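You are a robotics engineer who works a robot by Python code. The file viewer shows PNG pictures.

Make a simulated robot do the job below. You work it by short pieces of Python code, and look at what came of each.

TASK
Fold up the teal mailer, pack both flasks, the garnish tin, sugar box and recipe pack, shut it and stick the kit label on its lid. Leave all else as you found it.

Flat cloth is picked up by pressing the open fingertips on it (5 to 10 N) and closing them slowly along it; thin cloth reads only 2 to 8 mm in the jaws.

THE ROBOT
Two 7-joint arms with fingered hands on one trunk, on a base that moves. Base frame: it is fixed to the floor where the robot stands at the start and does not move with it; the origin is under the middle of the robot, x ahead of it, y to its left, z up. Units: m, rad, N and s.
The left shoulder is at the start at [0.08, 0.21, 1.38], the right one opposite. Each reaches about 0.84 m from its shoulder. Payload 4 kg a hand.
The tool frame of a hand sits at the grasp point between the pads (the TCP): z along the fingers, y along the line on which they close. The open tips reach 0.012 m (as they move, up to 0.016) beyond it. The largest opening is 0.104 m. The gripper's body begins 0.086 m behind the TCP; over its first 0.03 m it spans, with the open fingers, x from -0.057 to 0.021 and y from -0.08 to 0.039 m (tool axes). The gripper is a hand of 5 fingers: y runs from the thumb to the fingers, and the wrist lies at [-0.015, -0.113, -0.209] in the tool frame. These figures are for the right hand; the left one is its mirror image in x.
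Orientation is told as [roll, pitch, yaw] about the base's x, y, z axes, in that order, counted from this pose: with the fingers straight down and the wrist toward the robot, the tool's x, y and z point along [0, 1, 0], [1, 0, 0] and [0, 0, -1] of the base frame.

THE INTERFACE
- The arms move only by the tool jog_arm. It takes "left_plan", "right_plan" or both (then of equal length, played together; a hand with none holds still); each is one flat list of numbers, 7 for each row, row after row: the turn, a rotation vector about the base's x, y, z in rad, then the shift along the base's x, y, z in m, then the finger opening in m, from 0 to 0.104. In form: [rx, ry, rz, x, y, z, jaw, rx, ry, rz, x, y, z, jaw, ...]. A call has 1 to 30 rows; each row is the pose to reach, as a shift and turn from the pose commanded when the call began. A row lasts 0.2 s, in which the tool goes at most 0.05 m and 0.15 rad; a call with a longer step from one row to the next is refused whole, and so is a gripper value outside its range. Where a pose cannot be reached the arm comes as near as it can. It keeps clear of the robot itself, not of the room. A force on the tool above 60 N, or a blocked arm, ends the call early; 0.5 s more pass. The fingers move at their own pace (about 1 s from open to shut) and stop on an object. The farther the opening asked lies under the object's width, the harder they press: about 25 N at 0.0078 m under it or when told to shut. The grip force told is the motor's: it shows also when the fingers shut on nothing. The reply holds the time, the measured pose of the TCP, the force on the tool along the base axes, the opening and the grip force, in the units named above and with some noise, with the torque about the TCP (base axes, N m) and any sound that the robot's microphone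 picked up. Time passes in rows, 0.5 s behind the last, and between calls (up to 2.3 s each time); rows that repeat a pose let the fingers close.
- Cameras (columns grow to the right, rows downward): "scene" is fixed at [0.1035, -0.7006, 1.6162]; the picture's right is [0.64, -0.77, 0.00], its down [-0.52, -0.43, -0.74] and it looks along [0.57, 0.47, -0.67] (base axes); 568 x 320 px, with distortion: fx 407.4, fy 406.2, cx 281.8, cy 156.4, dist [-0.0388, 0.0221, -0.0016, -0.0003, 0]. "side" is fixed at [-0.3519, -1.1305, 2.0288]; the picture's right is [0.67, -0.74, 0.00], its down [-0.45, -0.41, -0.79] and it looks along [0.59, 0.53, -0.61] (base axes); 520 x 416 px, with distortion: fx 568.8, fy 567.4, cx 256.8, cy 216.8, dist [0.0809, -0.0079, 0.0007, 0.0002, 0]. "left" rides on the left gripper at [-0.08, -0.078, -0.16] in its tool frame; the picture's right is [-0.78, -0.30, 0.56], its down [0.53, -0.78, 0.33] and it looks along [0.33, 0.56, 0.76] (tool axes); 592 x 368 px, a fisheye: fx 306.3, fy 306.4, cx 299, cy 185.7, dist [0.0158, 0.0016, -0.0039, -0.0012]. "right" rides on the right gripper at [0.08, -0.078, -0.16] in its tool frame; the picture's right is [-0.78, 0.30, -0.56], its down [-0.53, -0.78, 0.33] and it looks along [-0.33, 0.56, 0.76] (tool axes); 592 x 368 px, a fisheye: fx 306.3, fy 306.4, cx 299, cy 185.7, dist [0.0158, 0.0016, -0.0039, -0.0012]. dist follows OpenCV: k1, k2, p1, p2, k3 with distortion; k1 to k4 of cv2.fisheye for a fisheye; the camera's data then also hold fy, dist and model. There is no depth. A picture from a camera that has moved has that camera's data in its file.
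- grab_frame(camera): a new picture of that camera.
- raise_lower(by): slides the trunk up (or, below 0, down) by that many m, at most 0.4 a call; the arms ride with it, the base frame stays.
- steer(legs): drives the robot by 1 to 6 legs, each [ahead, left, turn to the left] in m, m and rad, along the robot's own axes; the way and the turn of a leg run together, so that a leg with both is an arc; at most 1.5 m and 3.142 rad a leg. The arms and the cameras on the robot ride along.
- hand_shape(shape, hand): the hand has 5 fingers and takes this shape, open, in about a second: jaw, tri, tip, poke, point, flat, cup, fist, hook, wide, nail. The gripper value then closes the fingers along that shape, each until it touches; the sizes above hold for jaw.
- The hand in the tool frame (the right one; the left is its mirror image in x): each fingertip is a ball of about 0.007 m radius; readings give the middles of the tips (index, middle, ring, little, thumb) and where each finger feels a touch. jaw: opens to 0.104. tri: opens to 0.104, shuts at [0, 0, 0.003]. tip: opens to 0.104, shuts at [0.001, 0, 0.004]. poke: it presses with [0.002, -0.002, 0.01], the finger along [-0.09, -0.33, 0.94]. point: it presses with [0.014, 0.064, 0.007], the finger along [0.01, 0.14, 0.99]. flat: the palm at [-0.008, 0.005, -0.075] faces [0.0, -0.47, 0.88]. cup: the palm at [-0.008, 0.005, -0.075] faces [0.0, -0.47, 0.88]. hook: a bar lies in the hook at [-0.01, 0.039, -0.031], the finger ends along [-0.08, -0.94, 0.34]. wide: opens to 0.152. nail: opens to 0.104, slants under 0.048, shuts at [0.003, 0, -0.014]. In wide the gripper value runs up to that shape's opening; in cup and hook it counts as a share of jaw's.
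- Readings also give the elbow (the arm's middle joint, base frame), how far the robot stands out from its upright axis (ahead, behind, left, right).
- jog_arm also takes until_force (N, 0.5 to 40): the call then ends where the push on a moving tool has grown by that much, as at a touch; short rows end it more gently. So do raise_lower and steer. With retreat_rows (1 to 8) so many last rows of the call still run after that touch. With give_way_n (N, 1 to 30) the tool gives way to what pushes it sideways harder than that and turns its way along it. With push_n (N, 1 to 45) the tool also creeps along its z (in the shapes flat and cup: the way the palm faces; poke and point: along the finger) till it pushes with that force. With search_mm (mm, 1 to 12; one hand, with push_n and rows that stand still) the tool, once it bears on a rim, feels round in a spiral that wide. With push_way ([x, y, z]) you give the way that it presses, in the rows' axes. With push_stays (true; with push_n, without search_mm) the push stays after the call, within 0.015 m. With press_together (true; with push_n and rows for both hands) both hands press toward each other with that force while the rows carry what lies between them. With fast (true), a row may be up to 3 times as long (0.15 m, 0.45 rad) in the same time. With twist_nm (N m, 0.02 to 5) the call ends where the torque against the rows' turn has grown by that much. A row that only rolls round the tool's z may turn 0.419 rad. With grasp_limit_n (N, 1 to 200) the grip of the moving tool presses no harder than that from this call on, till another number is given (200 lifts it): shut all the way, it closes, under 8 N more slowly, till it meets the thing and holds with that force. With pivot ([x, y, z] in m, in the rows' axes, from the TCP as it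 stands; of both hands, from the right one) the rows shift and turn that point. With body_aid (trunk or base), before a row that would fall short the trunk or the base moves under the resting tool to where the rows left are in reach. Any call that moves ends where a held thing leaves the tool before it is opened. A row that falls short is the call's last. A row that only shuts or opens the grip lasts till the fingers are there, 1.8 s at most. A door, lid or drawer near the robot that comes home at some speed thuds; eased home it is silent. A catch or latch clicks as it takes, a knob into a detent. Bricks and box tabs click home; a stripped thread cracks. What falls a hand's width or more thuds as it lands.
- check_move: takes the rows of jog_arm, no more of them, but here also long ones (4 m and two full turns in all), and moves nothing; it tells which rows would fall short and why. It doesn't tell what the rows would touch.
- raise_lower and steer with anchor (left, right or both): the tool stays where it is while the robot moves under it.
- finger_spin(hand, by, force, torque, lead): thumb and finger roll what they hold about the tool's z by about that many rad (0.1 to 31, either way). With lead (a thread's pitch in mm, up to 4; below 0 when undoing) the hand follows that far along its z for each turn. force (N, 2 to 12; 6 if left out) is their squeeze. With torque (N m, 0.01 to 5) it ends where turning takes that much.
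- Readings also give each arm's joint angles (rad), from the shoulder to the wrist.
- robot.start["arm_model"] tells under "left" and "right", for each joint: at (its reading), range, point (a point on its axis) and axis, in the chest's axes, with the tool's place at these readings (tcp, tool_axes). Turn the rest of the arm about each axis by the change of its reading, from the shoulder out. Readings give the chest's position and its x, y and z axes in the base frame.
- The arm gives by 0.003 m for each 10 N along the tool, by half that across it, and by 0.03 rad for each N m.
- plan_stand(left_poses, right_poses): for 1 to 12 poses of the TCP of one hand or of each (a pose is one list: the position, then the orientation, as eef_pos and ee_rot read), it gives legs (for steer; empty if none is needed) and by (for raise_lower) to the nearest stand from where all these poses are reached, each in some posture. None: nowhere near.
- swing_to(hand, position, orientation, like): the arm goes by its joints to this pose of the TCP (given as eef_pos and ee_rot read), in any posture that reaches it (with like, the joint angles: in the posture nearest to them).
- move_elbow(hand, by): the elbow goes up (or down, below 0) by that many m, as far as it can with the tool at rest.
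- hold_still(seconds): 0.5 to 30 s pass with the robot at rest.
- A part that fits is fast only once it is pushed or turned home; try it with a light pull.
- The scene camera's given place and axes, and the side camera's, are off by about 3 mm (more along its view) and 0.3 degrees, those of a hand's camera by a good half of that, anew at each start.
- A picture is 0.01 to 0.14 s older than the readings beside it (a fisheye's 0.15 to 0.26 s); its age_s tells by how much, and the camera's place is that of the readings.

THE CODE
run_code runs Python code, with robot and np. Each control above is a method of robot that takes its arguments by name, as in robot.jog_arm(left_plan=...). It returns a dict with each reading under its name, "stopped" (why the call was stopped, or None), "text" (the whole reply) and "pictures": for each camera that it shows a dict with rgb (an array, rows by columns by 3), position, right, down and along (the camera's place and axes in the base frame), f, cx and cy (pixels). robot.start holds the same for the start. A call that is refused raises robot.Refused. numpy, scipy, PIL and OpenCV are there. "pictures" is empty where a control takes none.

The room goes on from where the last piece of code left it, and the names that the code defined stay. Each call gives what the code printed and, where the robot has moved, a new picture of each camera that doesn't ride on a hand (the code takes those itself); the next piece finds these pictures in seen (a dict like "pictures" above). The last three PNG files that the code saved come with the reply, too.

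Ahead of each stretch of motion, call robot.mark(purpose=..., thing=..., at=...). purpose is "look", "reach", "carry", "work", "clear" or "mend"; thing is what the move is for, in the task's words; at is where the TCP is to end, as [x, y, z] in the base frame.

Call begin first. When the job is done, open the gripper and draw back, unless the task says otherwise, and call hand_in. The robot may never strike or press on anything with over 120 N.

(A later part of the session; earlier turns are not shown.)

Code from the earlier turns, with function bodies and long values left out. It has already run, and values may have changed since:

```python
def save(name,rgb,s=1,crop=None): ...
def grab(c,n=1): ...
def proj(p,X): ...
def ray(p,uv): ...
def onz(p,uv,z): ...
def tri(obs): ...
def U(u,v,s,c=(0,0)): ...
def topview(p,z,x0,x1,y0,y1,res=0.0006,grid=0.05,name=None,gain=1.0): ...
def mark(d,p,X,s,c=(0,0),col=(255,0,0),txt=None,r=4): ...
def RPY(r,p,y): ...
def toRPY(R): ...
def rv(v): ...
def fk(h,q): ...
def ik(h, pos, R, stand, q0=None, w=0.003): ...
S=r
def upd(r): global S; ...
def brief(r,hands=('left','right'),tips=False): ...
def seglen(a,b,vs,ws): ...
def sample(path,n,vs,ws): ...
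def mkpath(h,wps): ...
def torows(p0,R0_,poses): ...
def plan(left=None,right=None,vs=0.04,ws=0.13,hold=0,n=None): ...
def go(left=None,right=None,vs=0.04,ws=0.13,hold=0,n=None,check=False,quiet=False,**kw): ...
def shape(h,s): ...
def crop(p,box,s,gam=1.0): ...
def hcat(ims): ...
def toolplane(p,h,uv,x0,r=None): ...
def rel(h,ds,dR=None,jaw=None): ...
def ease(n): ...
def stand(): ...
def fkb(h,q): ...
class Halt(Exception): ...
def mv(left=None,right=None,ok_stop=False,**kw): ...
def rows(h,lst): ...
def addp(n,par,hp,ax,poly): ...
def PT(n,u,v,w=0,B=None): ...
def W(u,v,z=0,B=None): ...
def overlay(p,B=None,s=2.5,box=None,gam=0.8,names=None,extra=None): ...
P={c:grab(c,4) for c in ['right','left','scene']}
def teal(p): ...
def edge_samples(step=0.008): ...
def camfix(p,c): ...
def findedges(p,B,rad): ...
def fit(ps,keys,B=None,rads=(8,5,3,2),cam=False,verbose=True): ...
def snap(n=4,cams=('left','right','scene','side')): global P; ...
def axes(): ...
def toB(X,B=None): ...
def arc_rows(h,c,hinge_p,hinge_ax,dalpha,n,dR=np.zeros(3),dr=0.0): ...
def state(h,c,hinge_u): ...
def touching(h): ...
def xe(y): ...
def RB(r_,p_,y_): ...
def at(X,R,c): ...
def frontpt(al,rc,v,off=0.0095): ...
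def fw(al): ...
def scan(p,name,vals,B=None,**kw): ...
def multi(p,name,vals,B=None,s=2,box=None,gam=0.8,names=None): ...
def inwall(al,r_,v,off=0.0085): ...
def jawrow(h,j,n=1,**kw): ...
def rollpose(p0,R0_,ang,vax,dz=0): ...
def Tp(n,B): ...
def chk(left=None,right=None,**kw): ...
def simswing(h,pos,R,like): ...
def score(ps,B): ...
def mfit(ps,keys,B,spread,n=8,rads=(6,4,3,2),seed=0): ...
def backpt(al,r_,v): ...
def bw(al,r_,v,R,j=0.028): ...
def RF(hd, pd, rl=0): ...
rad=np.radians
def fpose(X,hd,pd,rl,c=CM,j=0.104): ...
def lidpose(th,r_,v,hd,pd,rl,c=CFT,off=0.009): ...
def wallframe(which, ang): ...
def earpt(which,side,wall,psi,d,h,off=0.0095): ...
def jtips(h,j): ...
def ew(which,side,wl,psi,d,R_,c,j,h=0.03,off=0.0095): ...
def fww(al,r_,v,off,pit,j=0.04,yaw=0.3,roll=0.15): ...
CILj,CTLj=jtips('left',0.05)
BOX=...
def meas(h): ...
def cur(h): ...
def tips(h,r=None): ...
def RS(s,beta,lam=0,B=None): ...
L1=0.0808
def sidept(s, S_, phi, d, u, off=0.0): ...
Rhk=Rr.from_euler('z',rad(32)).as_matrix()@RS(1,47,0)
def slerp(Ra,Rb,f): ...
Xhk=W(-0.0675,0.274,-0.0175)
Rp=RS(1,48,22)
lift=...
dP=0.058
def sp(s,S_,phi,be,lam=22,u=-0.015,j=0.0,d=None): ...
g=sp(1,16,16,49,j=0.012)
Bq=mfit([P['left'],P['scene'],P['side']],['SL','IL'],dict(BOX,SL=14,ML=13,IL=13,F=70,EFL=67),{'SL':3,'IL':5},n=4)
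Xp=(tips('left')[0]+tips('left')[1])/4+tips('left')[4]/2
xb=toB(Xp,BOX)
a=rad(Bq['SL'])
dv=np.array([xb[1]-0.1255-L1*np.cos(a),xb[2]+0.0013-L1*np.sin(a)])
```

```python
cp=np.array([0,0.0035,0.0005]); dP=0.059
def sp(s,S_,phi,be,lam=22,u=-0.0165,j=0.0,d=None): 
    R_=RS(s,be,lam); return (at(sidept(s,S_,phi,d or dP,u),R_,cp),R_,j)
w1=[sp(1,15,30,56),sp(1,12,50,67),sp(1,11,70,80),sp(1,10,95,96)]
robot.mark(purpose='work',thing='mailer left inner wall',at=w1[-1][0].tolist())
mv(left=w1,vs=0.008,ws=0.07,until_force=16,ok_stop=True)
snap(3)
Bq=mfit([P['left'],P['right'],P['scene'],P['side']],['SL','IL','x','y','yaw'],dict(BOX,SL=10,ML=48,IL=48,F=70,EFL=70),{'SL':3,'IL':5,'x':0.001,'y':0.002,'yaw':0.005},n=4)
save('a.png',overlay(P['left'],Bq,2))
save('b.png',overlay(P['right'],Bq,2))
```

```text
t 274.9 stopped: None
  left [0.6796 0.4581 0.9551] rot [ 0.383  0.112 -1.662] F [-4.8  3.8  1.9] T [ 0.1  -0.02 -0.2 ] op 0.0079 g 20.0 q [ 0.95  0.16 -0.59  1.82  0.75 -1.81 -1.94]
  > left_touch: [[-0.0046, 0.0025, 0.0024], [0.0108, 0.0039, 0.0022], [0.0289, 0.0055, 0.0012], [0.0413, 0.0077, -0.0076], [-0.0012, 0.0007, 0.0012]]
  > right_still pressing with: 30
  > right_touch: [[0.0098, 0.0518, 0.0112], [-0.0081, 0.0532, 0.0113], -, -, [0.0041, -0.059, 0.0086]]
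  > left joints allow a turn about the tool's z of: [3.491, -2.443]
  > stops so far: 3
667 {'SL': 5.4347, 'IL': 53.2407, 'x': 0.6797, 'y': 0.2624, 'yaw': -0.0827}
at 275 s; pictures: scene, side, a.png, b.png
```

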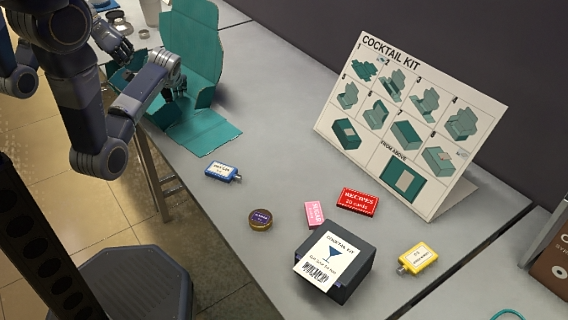

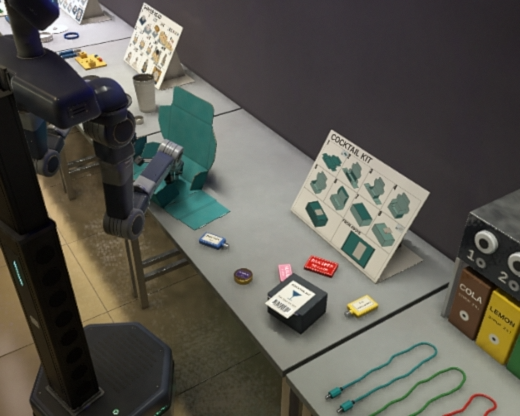

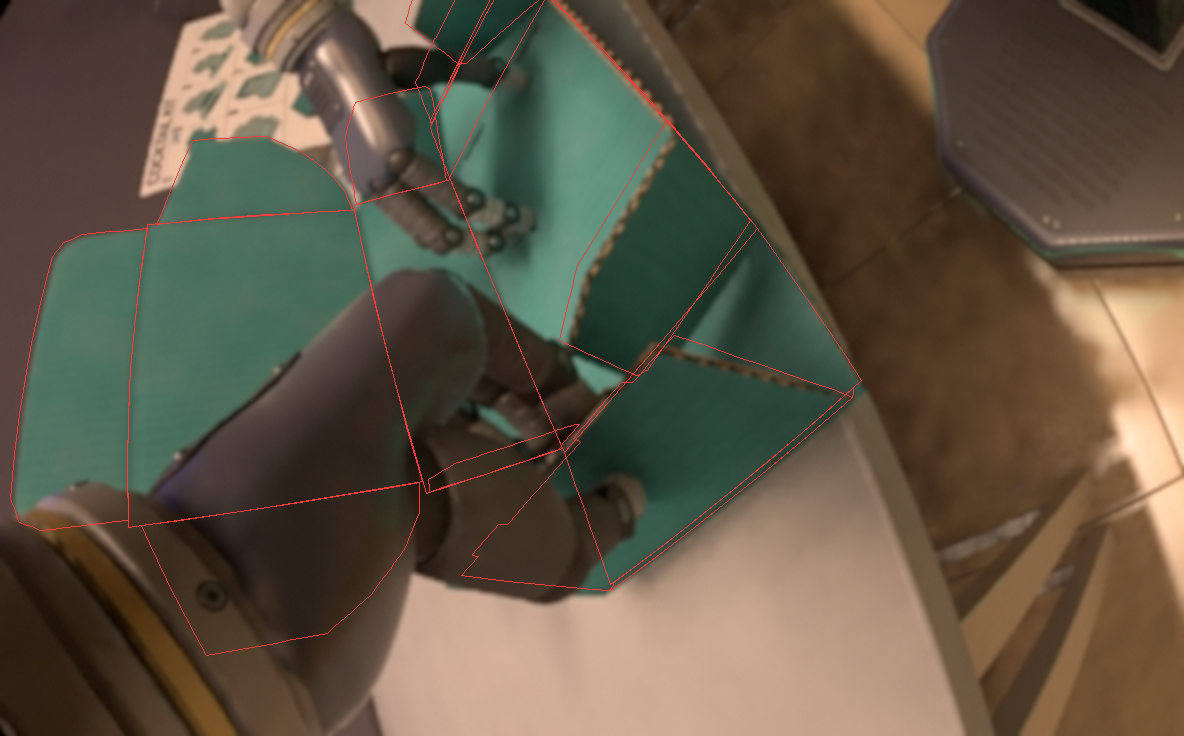

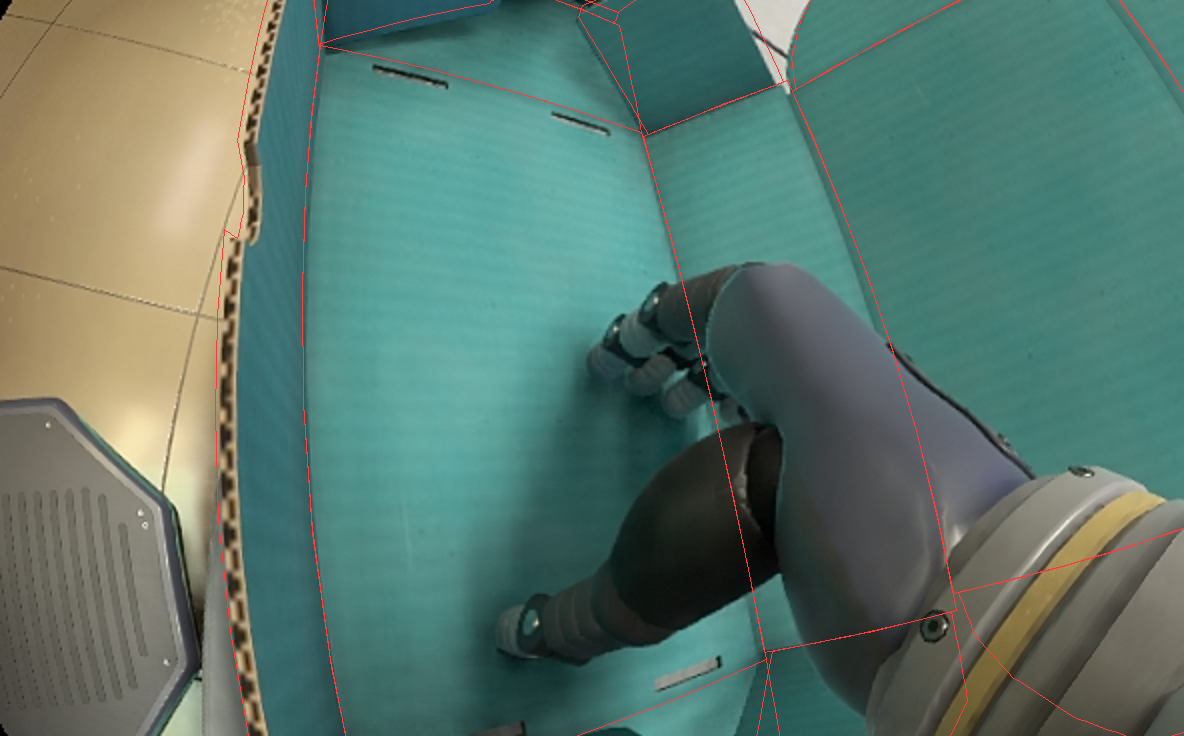

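```python
w2=[sp(1,10,115,108,u=-0.018),sp(1,10,132,118,u=-0.018)]
mv(left=w2,vs=0.008,ws=0.07,until_force=12,ok_stop=True)
snap(2,('left','right'))
Bq=dict(BOX,SL=10,ML=66,IL=66,F=70,EFL=75)
save('a.png',overlay(P['left'],Bq,2))
save('b.png',overlay(P['right'],Bq,2))
```

```text
t 276.9 stopped: None
  left [0.6758 0.4259 0.9337] rot [ 0.376  0.489 -1.662] F [1.8 6.4 1.9] T [ 0.11  0.15 -0.17] op 0.0079 g 20.2 q [ 0.77  0.01 -0.77  1.93  0.22 -1.66 -1.82]
  > left_touch: [[-0.0049, 0.0025, 0.0013], [0.0108, 0.0045, 0.0005], [0.029, 0.0067, 0.0015], [0.0431, 0.0115, -0.0051], [-0.001, -0.0006, 0.0024]]
  > right_still pressing with: 30
  > right_touch: [[0.0103, 0.0508, 0.0112], [-0.0078, 0.0524, 0.0112], -, -, [0.0041, -0.0588, 0.0086]]
  > left joints allow a turn about the tool's z of: [3.316, -0.698]
  > stops so far: 3
at 277 s; pictures: scene, side, a.png, b.png
```

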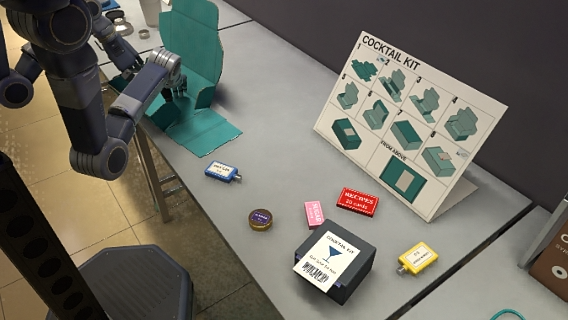

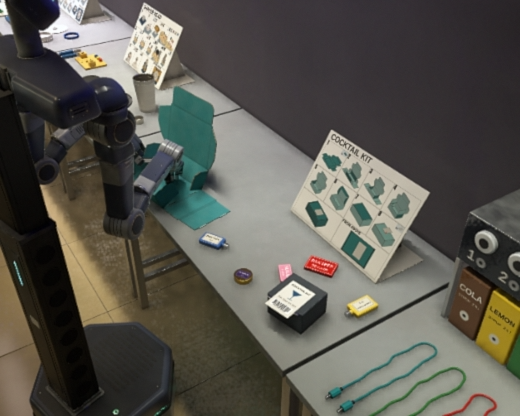

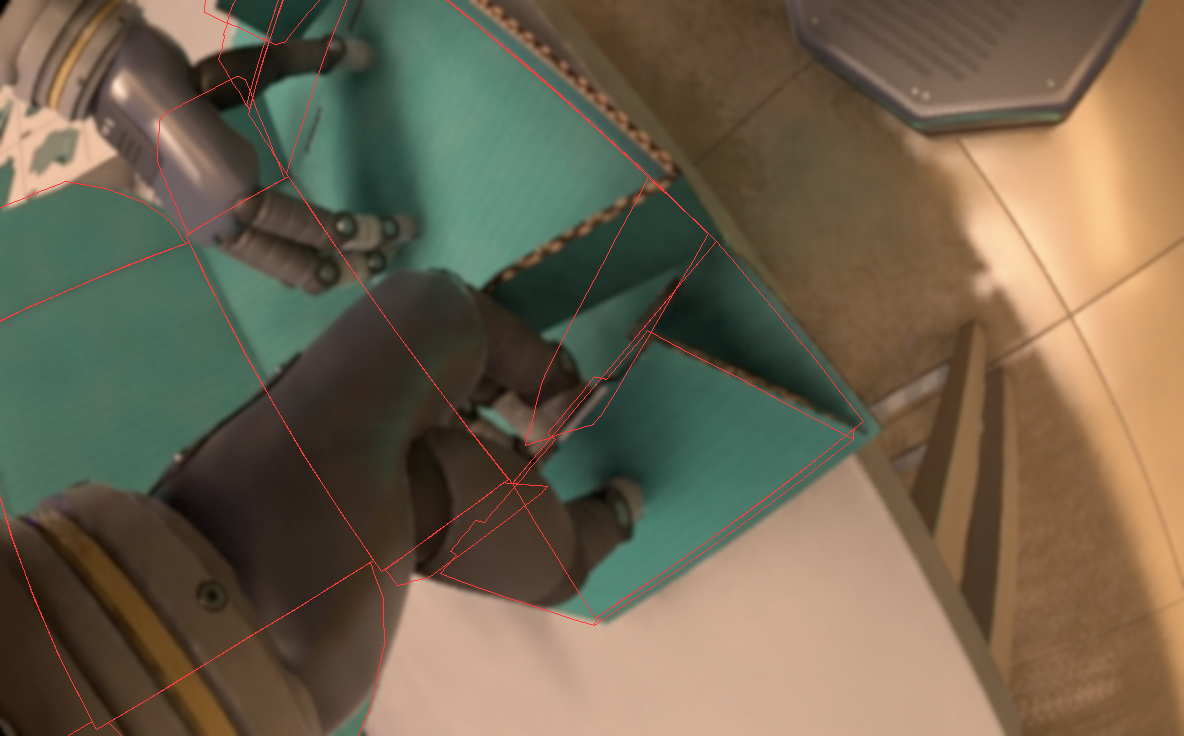

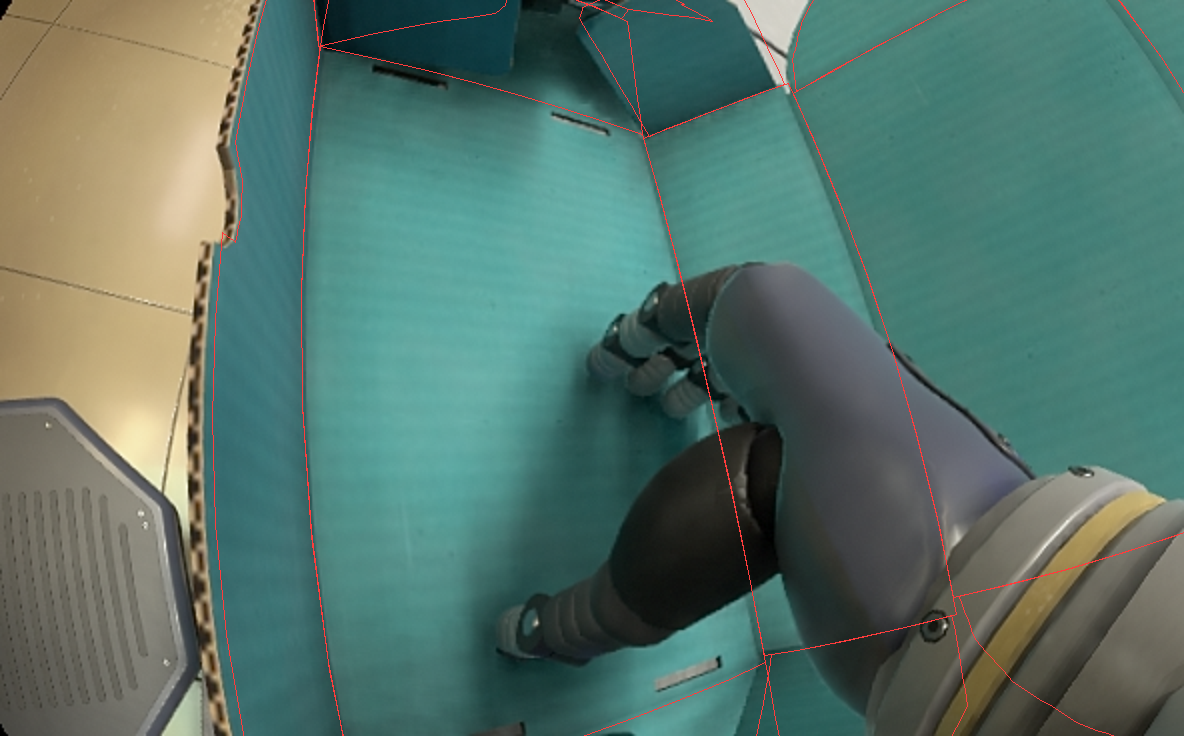

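```python
w3=[sp(1,12,108,105,u=-0.0175),sp(1,22,88,100,u=-0.0175),sp(1,38,74,102,u=-0.0175),sp(1,55,66,108,u=-0.0175),sp(1,72,62,115,u=-0.0175)]
robot.mark(purpose='work',thing='mailer left side wall',at=w3[-1][0].tolist())
mv(left=w3,vs=0.01,ws=0.07,until_force=14,ok_stop=True)
snap(3)
Bq=mfit([P['left'],P['right'],P['scene'],P['side']],['SL','IL','F','B','EFL','EBL','x','y','yaw'],dict(BOX,SL=72,ML=31,IL=31,F=68,EFL=85,EBL=82),{'SL':3,'IL':5,'F':2,'B':2,'EFL':3,'EBL':3,'x':0.001,'y':0.002,'yaw':0.005},n=4)
save('a.png',overlay(P['left'],Bq,2))
save('b.png',overlay(P['right'],Bq,2))
```

```text
t 282.4 stopped: None
  left [0.6706 0.3713 1.0025] rot [ 0.386  0.439 -1.658] F [1.7 2.4 1.5] T [ 0.13  0.14 -0.19] op 0.0079 g 19.9 q [ 0.66  0.22 -0.9   2.06  0.36 -1.83 -1.45]
  > left_touch: [[-0.0061, 0.0023, 0.0013], [0.0123, 0.005, 0.0011], [0.0279, 0.0078, 0.0006], [0.0424, 0.0097, -0.0056], [-0.0016, 0.0008, 0.0009]]
  > right_still pressing with: 30
  > right_touch: [[0.0097, 0.0512, 0.0114], [-0.0078, 0.052, 0.0109], -, -, [0.0049, -0.0591, 0.009]]
  > left joints allow a turn about the tool's z of: [3.491, -0.873]
  > stops so far: 3
737 {'SL': 73.3043, 'IL': 34.4928, 'F': 67.2186, 'B': 60.2675, 'EFL': 67.477, 'EBL': 70.354, 'x': 0.6809, 'y': 0.2612, 'yaw': -0.0877}
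at 282 s; pictures: scene, side, a.png, b.png
```

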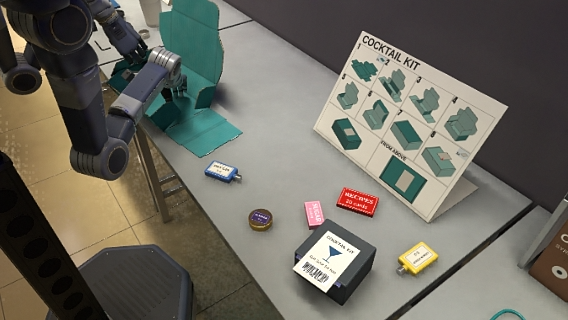

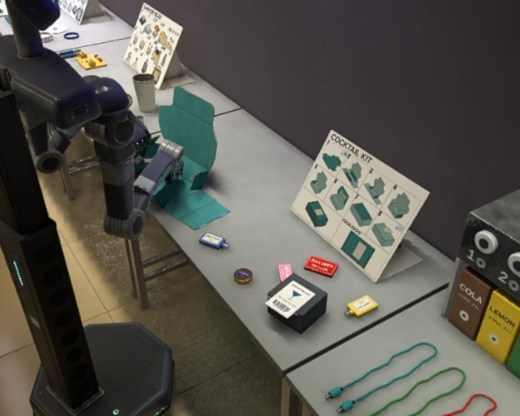

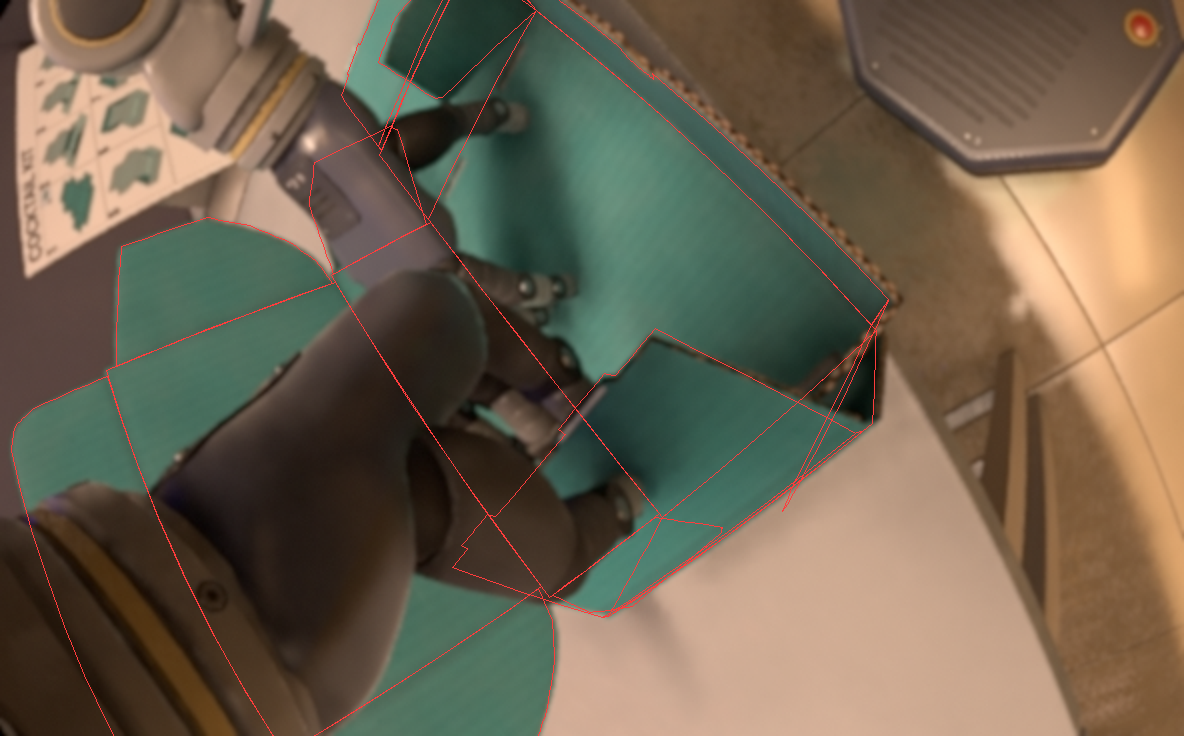

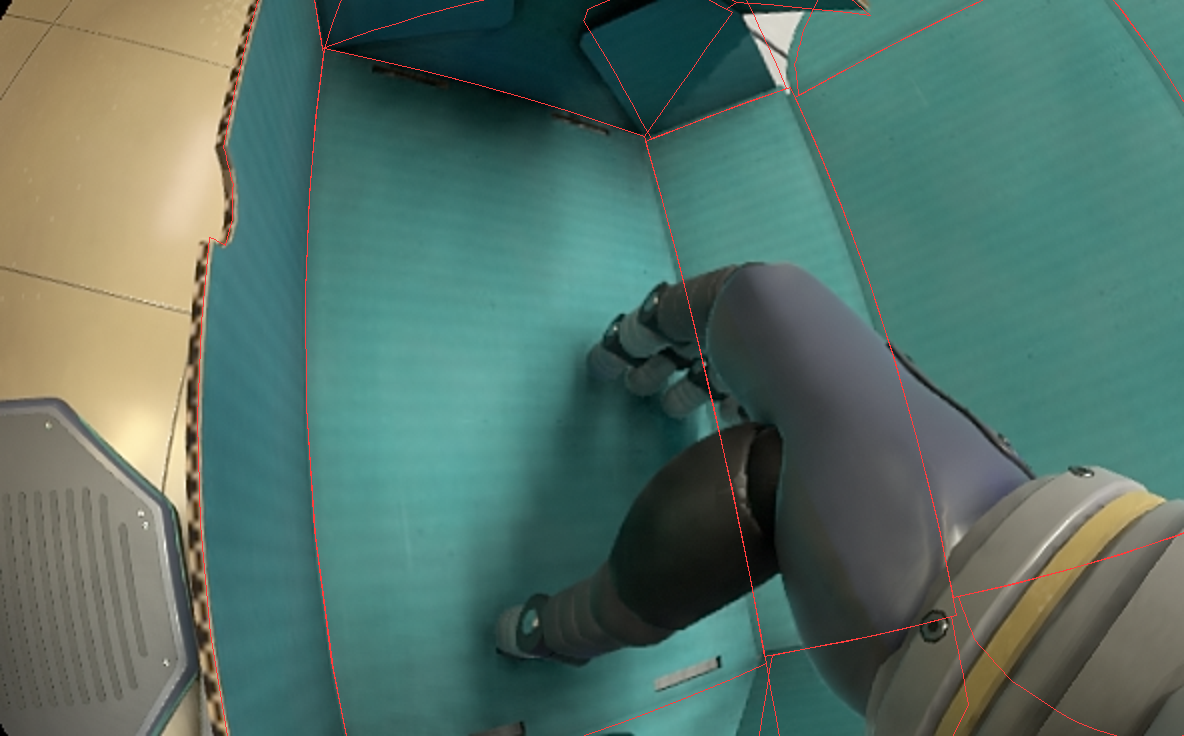

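```python
BOX.update(x=0.680,y=0.2615,yaw=-0.085,F=67,B=60)
def tw(s,T,be,j,lam=15,u=-0.012):
    R_=RS(s,be,lam); c=np.array([0,-(j/2+0.008),0.003])
    return (at(W(u,s*(0.1255+T[0]),T[1]),R_,c),R_,j)
def outpt(S_,r_,off=0.0095):
    a=rad(S_); return np.array([r_*np.cos(a)+off*np.sin(a), r_*np.sin(a)-off*np.cos(a)])
def inpt(S_,al,d,off=0.0085):
    a=rad(S_); b=rad(al)
    return np.array([L1*np.cos(a)+d*np.cos(b)+off*np.sin(b), L1*np.sin(a)+d*np.sin(b)-off*np.cos(b)])
def tf(s,T,F_,lam=15,u=-0.012):
    dv=F_-T; be=np.degrees(np.arctan2(-dv[0],dv[1])); j=max(0.0,np.linalg.norm(dv)-0.015)
    return tw(s,T,be,j,lam,u)
tr=[tw(1,(0.022,0.132),108,0.05,21,-0.0175),tw(1,(0.056,0.108),97,0.095,20,-0.016),tw(1,(0.072,0.07),80,0.104,18,-0.014),tw(1,(0.066,0.042),62,0.104,16),tw(1,(0.05,0.038),53,0.104)]
up=[tw(1,outpt(65,0.055,0.012),50,0.104),tw(1,outpt(84,0.054,0.011),50,0.10)]
for w_ in tr+up:
    j=w_[2]; print(toB(w_[0],BOX).round(3),toB(w_[0]+w_[1]@np.array([0,j/2+0.007,0.004]),BOX).round(3))
print(chk(left=tr+up,vs=0.03))
```

```text
[-0.019  0.115  0.124] [-0.017  0.086  0.111]
[-0.017  0.126  0.104] [-0.016  0.072  0.094]
[-0.015  0.139  0.083] [-0.014  0.08   0.09 ]
[-0.013  0.14   0.073] [-0.012  0.086  0.097]
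[-0.013  0.129  0.076] [-0.012  0.08   0.109]
[-0.013  0.116  0.086] [-0.012  0.068  0.121]
[-0.013  0.1    0.092] [-0.012  0.053  0.126]
10 rows: every row is in reach
True
at 282 s; pictures: scene, side
```

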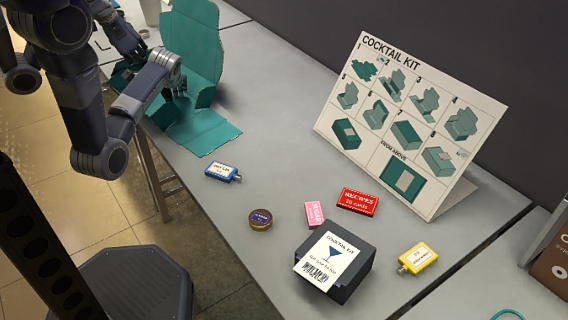

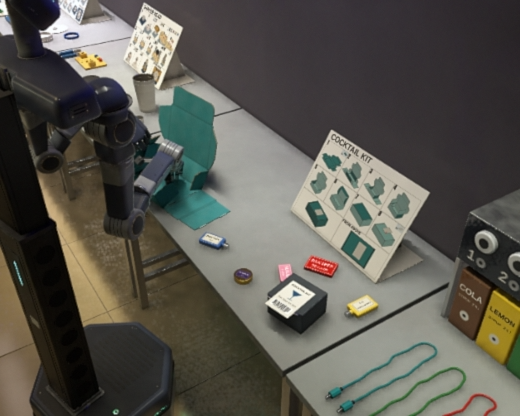

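```python
robot.mark(purpose='work',thing='mailer left side wall',at=up[-1][0].tolist())
mv(left=tr[:4],vs=0.012,ws=0.08,ok_stop=True)
snap(3)
Bq=mfit([P['left'],P['right'],P['scene'],P['side']],['SL','IL'],dict(BOX,SL=42,ML=32,IL=32,EFL=72,EBL=72),{'SL':6,'IL':10},n=6)
save('a.png',overlay(P['left'],Bq,2))
save('b.png',overlay(P['right'],Bq,2))
```

```text
t 285.2 stopped: None
  left [0.6808 0.405  0.9573] rot [ 0.28  -0.486 -1.652] F [0.  4.9 3.1] T [ 0.34 -0.06  0.01] op 0.104 g 0.0 q [ 0.93  0.23 -0.5   1.45  1.28 -1.85 -1.87]
  > left_touch: [-, -, -, -, [0.0007, -0.0609, 0.0021]]
  > right_still pressing with: 30
  > right_touch: [[0.0097, 0.0517, 0.0114], [-0.009, 0.0516, 0.0106], -, -, [0.004, -0.0593, 0.0092]]
  > left joints allow a turn about the tool's z of: [1.92, -3.316]
  > stops so far: 3
629 {'SL': 40.0881, 'IL': 46.0595}
at 285 s; pictures: scene, side, a.png, b.png
```

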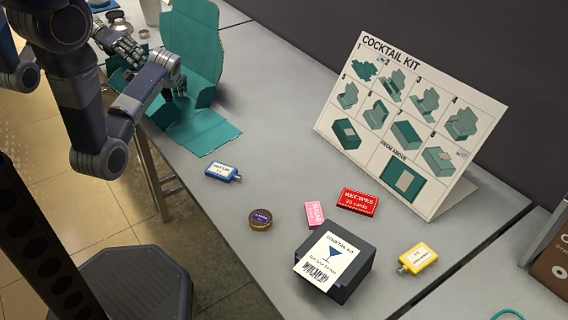

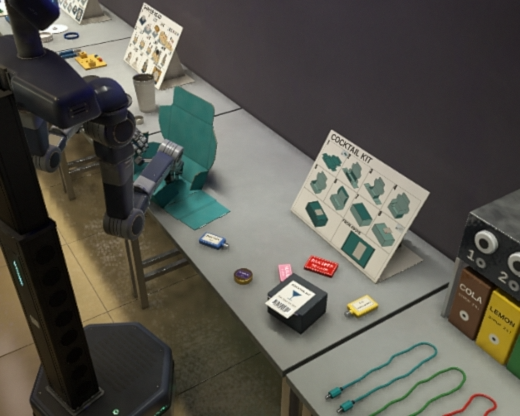

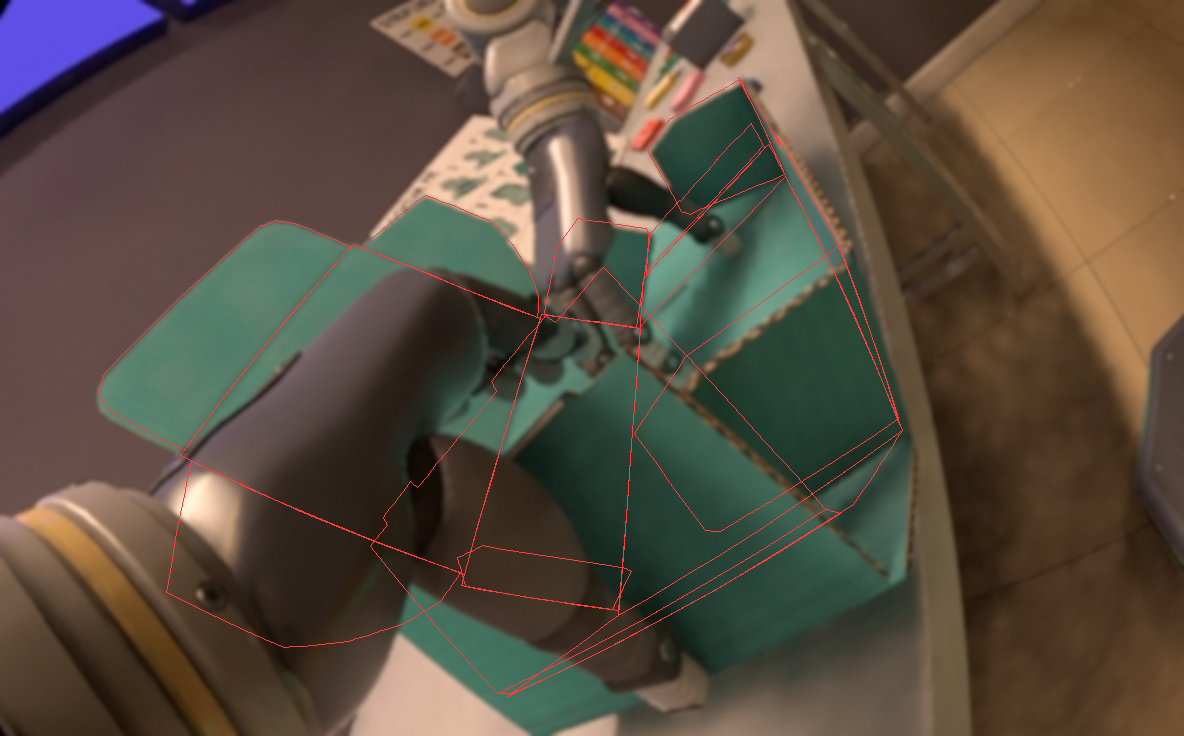

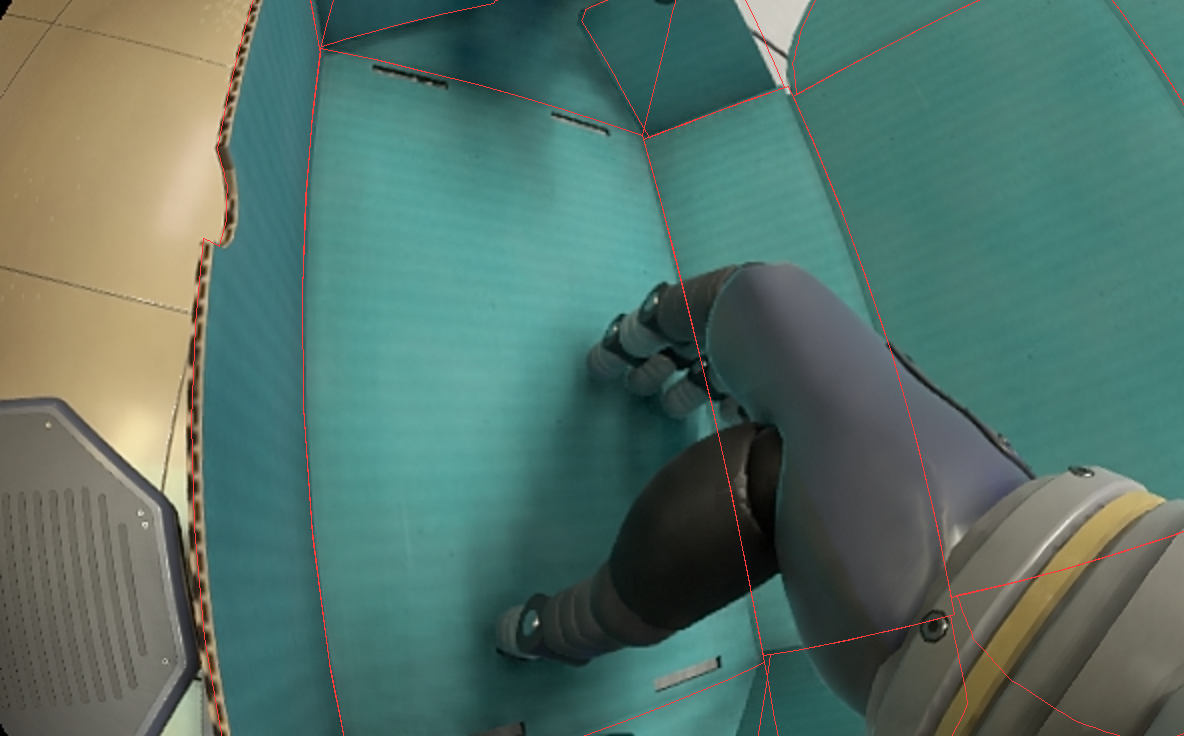

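```python
Bq=mfit([P['left']],['SL','IL'],dict(BOX,SL=17,ML=48,IL=50,EFL=72,EBL=72),{'SL':3,'IL':5},n=4)
print([toB(t,BOX).round(3) for t in tips('left')])
robot.mark(purpose='mend',thing='mailer left side wall',at=tw(1,(0.098,0.03),55,0.104)[0].tolist())
mv(left=[tw(1,(0.088,0.052),60,0.104,16),tw(1,(0.098,0.032),54,0.104,16)],vs=0.012,ws=0.08,ok_stop=True)
snap(3)
Bq=mfit([P['left'],P['scene'],P['side']],['SL','IL'],dict(BOX,SL=30,ML=32,IL=38,EFL=72,EBL=72),{'SL':6,'IL':10},n=8)
save('a.png',overlay(P['left'],Bq,2))
```

```text
129 {'SL': 22.775, 'IL': 36.5828}
[array([-0.016,  0.088,  0.098]), array([-0.   ,  0.09 ,  0.101]), array([0.016, 0.093, 0.108]), array([0.026, 0.109, 0.125]), array([-0.011,  0.2  ,  0.046])]
t 286.5 stopped: None
  left [0.6808 0.4376 0.9518] rot [ 0.28  -0.625 -1.664] F [ 0.1 -0.4 -0.9] T [0.01 0.   0.02] op 0.0992 g 0.1 q [ 0.99  0.33 -0.51  1.23  1.41 -1.92 -1.96]
  > right_still pressing with: 30
  > right_touch: [[0.0099, 0.0514, 0.011], [-0.0082, 0.0523, 0.0111], -, -, [0.0043, -0.0585, 0.0088]]
  > left joints allow a turn about the tool's z of: [1.396, -4.363]
  > stops so far: 3
706 {'SL': 28.8335, 'IL': 37.2246}
at 286 s; pictures: scene, side, a.png
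```

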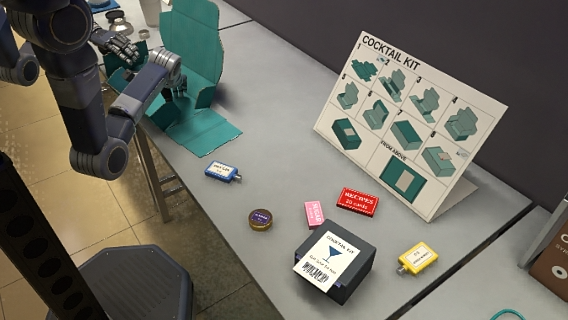

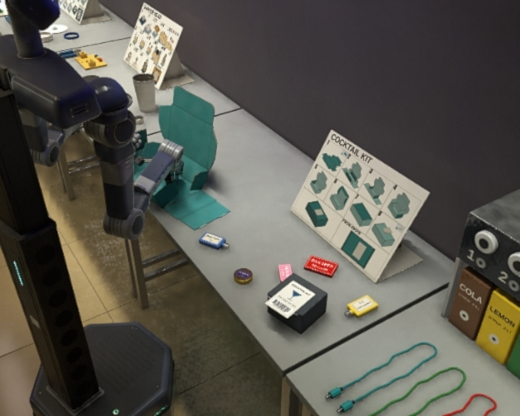

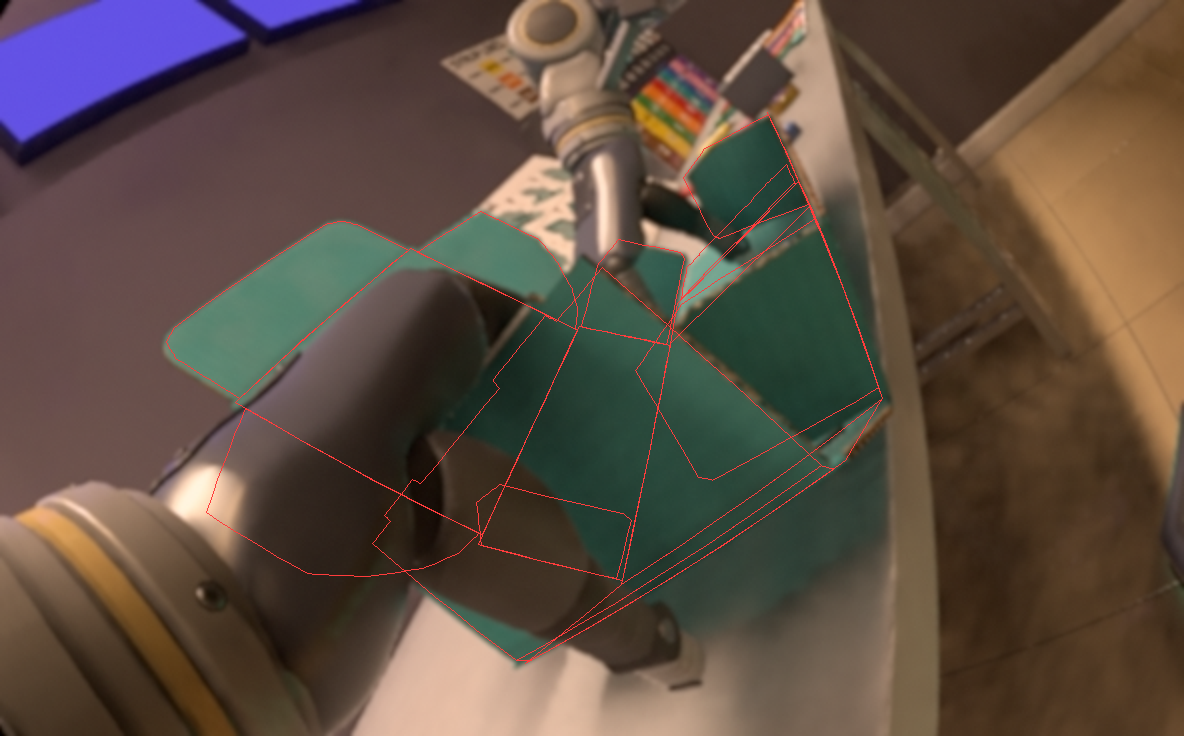

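```python
up=[tw(1,(0.086,0.016),50,0.104),tw(1,(0.066,0.018),48,0.104),tw(1,(0.05,0.038),48,0.104),tw(1,outpt(65,0.058,0.0105),49,0.104),tw(1,outpt(82,0.055,0.01),50,0.104)]
robot.mark(purpose='work',thing='mailer left side wall',at=up[-1][0].tolist())
mv(left=up,vs=0.01,ws=0.08,ok_stop=True,until_force=10)
snap(3)
Bq=mfit([P['left'],P['right'],P['scene'],P['side']],['SL','IL','F','B'],dict(BOX,SL=82,ML=32,IL=40,EFL=85,EBL=85),{'SL':3,'IL':6,'F':2,'B':2},n=5)
save('a.png',overlay(P['left'],Bq,2))
save('b.png',overlay(P['right'],Bq,2))
print([toB(t,BOX).round(3) for t in tips('left')])
```

```text
t 290.7 stopped: None
  left [0.6751 0.3628 0.9773] rot [ 0.259 -0.692 -1.65 ] F [-1.2  2.7 -0.4] T [ 0.15 -0.02  0.03] op 0.1038 g 0.0 q [ 0.9   0.19 -0.52  1.42  1.45 -1.82 -1.81]
  > left_touch: [[-0.011, 0.0239, -0.0664], -, -, -, [-0.001, -0.0556, 0.0049]]
  > right_still pressing with: 30
  > right_touch: [[0.0097, 0.0525, 0.0113], [-0.008, 0.0524, 0.0107], -, -, [0.0046, -0.0591, 0.0094]]
  > left joints allow a turn about the tool's z of: [1.745, -3.142]
  > stops so far: 3
628 {'SL': 79.2536, 'IL': 53.0526, 'F': 67.5215, 'B': 59.6256}
[array([-0.019,  0.052,  0.129]), array([-0.002,  0.054,  0.131]), array([0.014, 0.058, 0.137]), array([0.023, 0.077, 0.151]), array([-0.014,  0.148,  0.054])]
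at 291 s; pictures: scene, side, a.png, b.png
```

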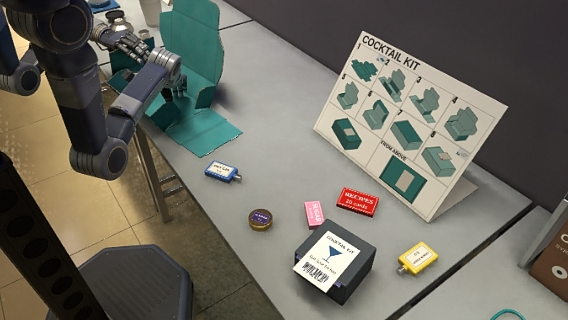

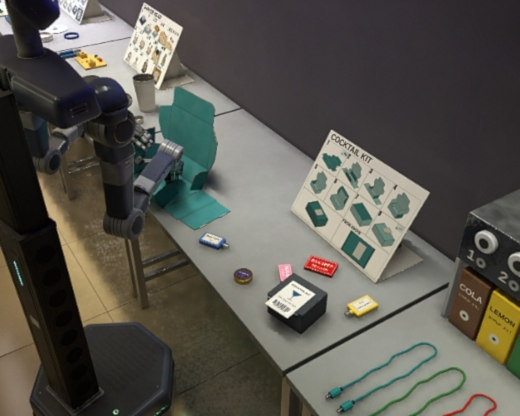

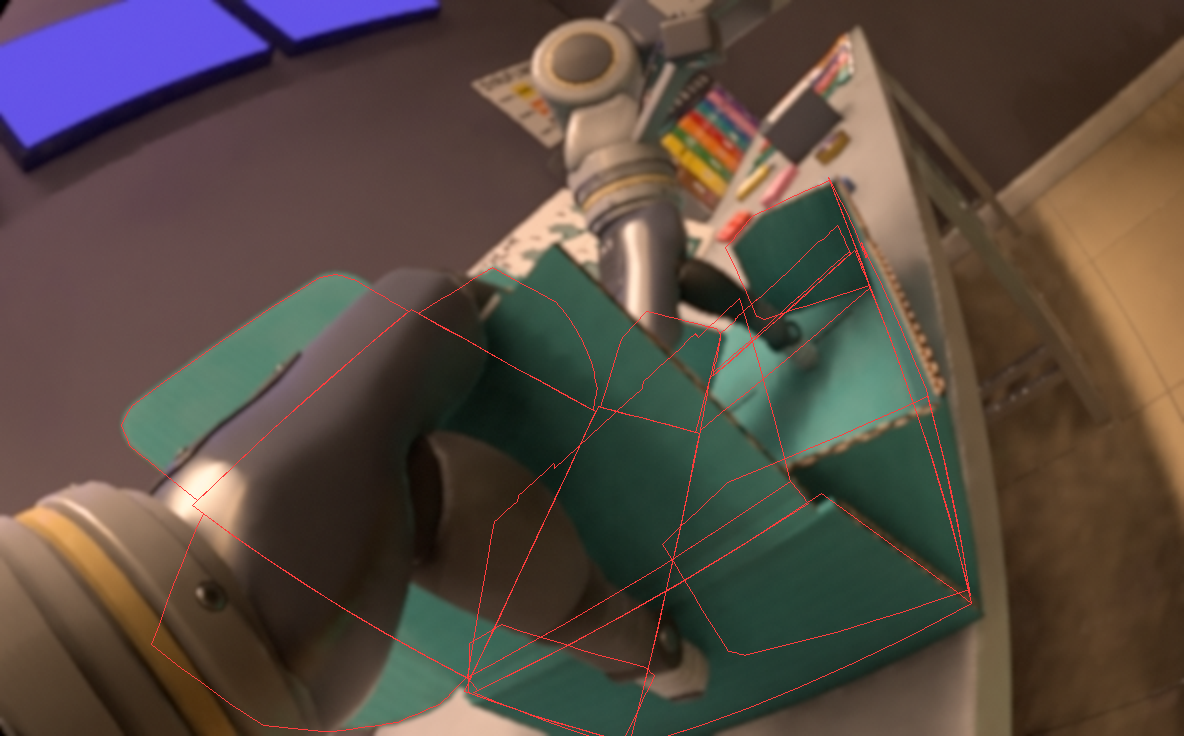

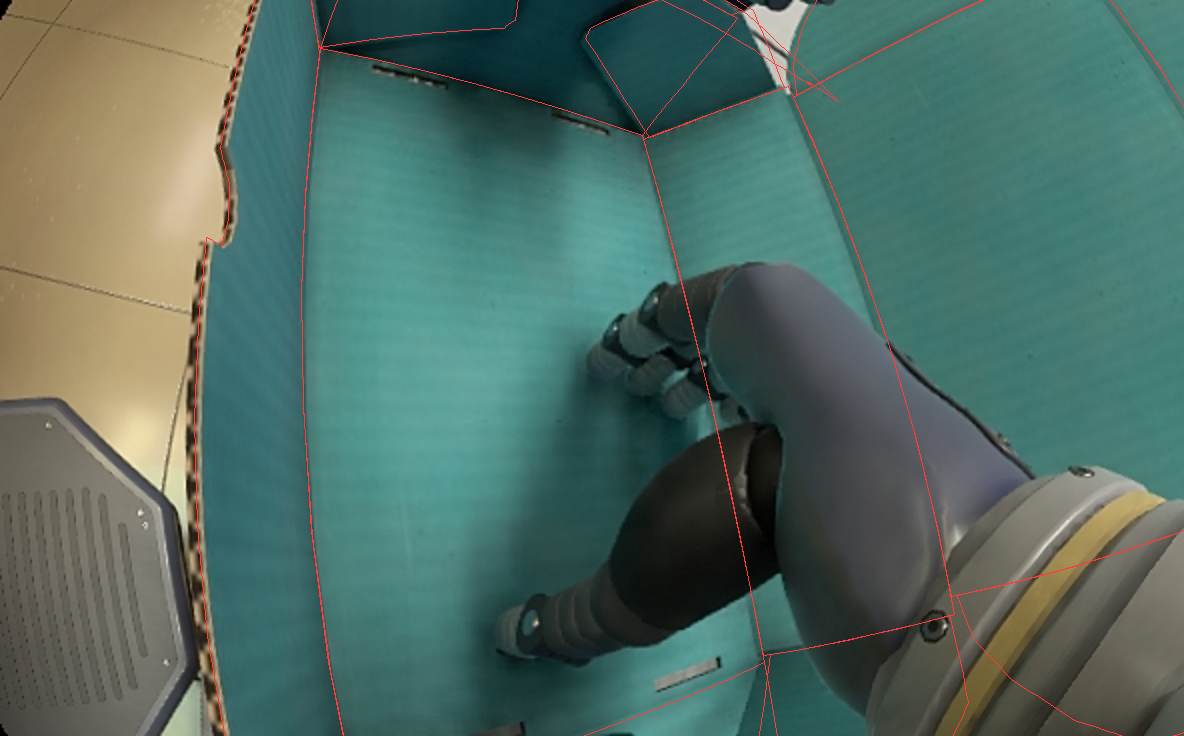

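```python
w_=[tw(1,outpt(84,0.066,0.01),47,0.104,17),tw(1,outpt(94,0.067,0.0095),40,0.104,20)]
print(chk(left=w_))
mv(left=w_,vs=0.008,ws=0.06,ok_stop=True,until_force=10)
snap(3)
Bq=mfit([P['left'],P['right'],P['scene'],P['side']],['SL','IL','F','B'],dict(BOX,SL=93,ML=25,IL=28,EFL=97,EBL=97),{'SL':3,'IL':10,'F':2,'B':2},n=6)
save('a.png',overlay(P['left'],Bq,2))
save('b.png',overlay(P['right'],Bq,2))
print([toB(t,BOX).round(3) for t in tips('left')])
```

```text
2 rows: every row is in reach
True
t 292.0 stopped: None
  left [0.6751 0.3563 0.9976] rot [ 0.351 -0.874 -1.66 ] F [-0.2  3.7 -1.8] T [ 0.11  0.01 -0.01] op 0.0979 g 0.2 q [ 0.91  0.14 -0.47  1.39  1.6  -1.83 -1.86]
  > left_touch: [-, -, -, -, [-0.0008, -0.0542, 0.0059]]
  > right_still pressing with: 30
  > right_touch: [[0.0103, 0.0521, 0.0107], [-0.0077, 0.0519, 0.0105], -, -, [0.0038, -0.0586, 0.0086]]
  > left joints allow a turn about the tool's z of: [1.571, -3.142]
  > stops so far: 3
608 {'SL': 93.9632, 'IL': 13.0119, 'F': 68.6059, 'B': 60.1662}
[array([-0.018,  0.053,  0.156]), array([-0.002,  0.055,  0.16 ]), array([0.014, 0.062, 0.165]), array([0.021, 0.084, 0.177]), array([-0.012,  0.131,  0.068])]
at 292 s; pictures: scene, side, a.png, b.png
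```

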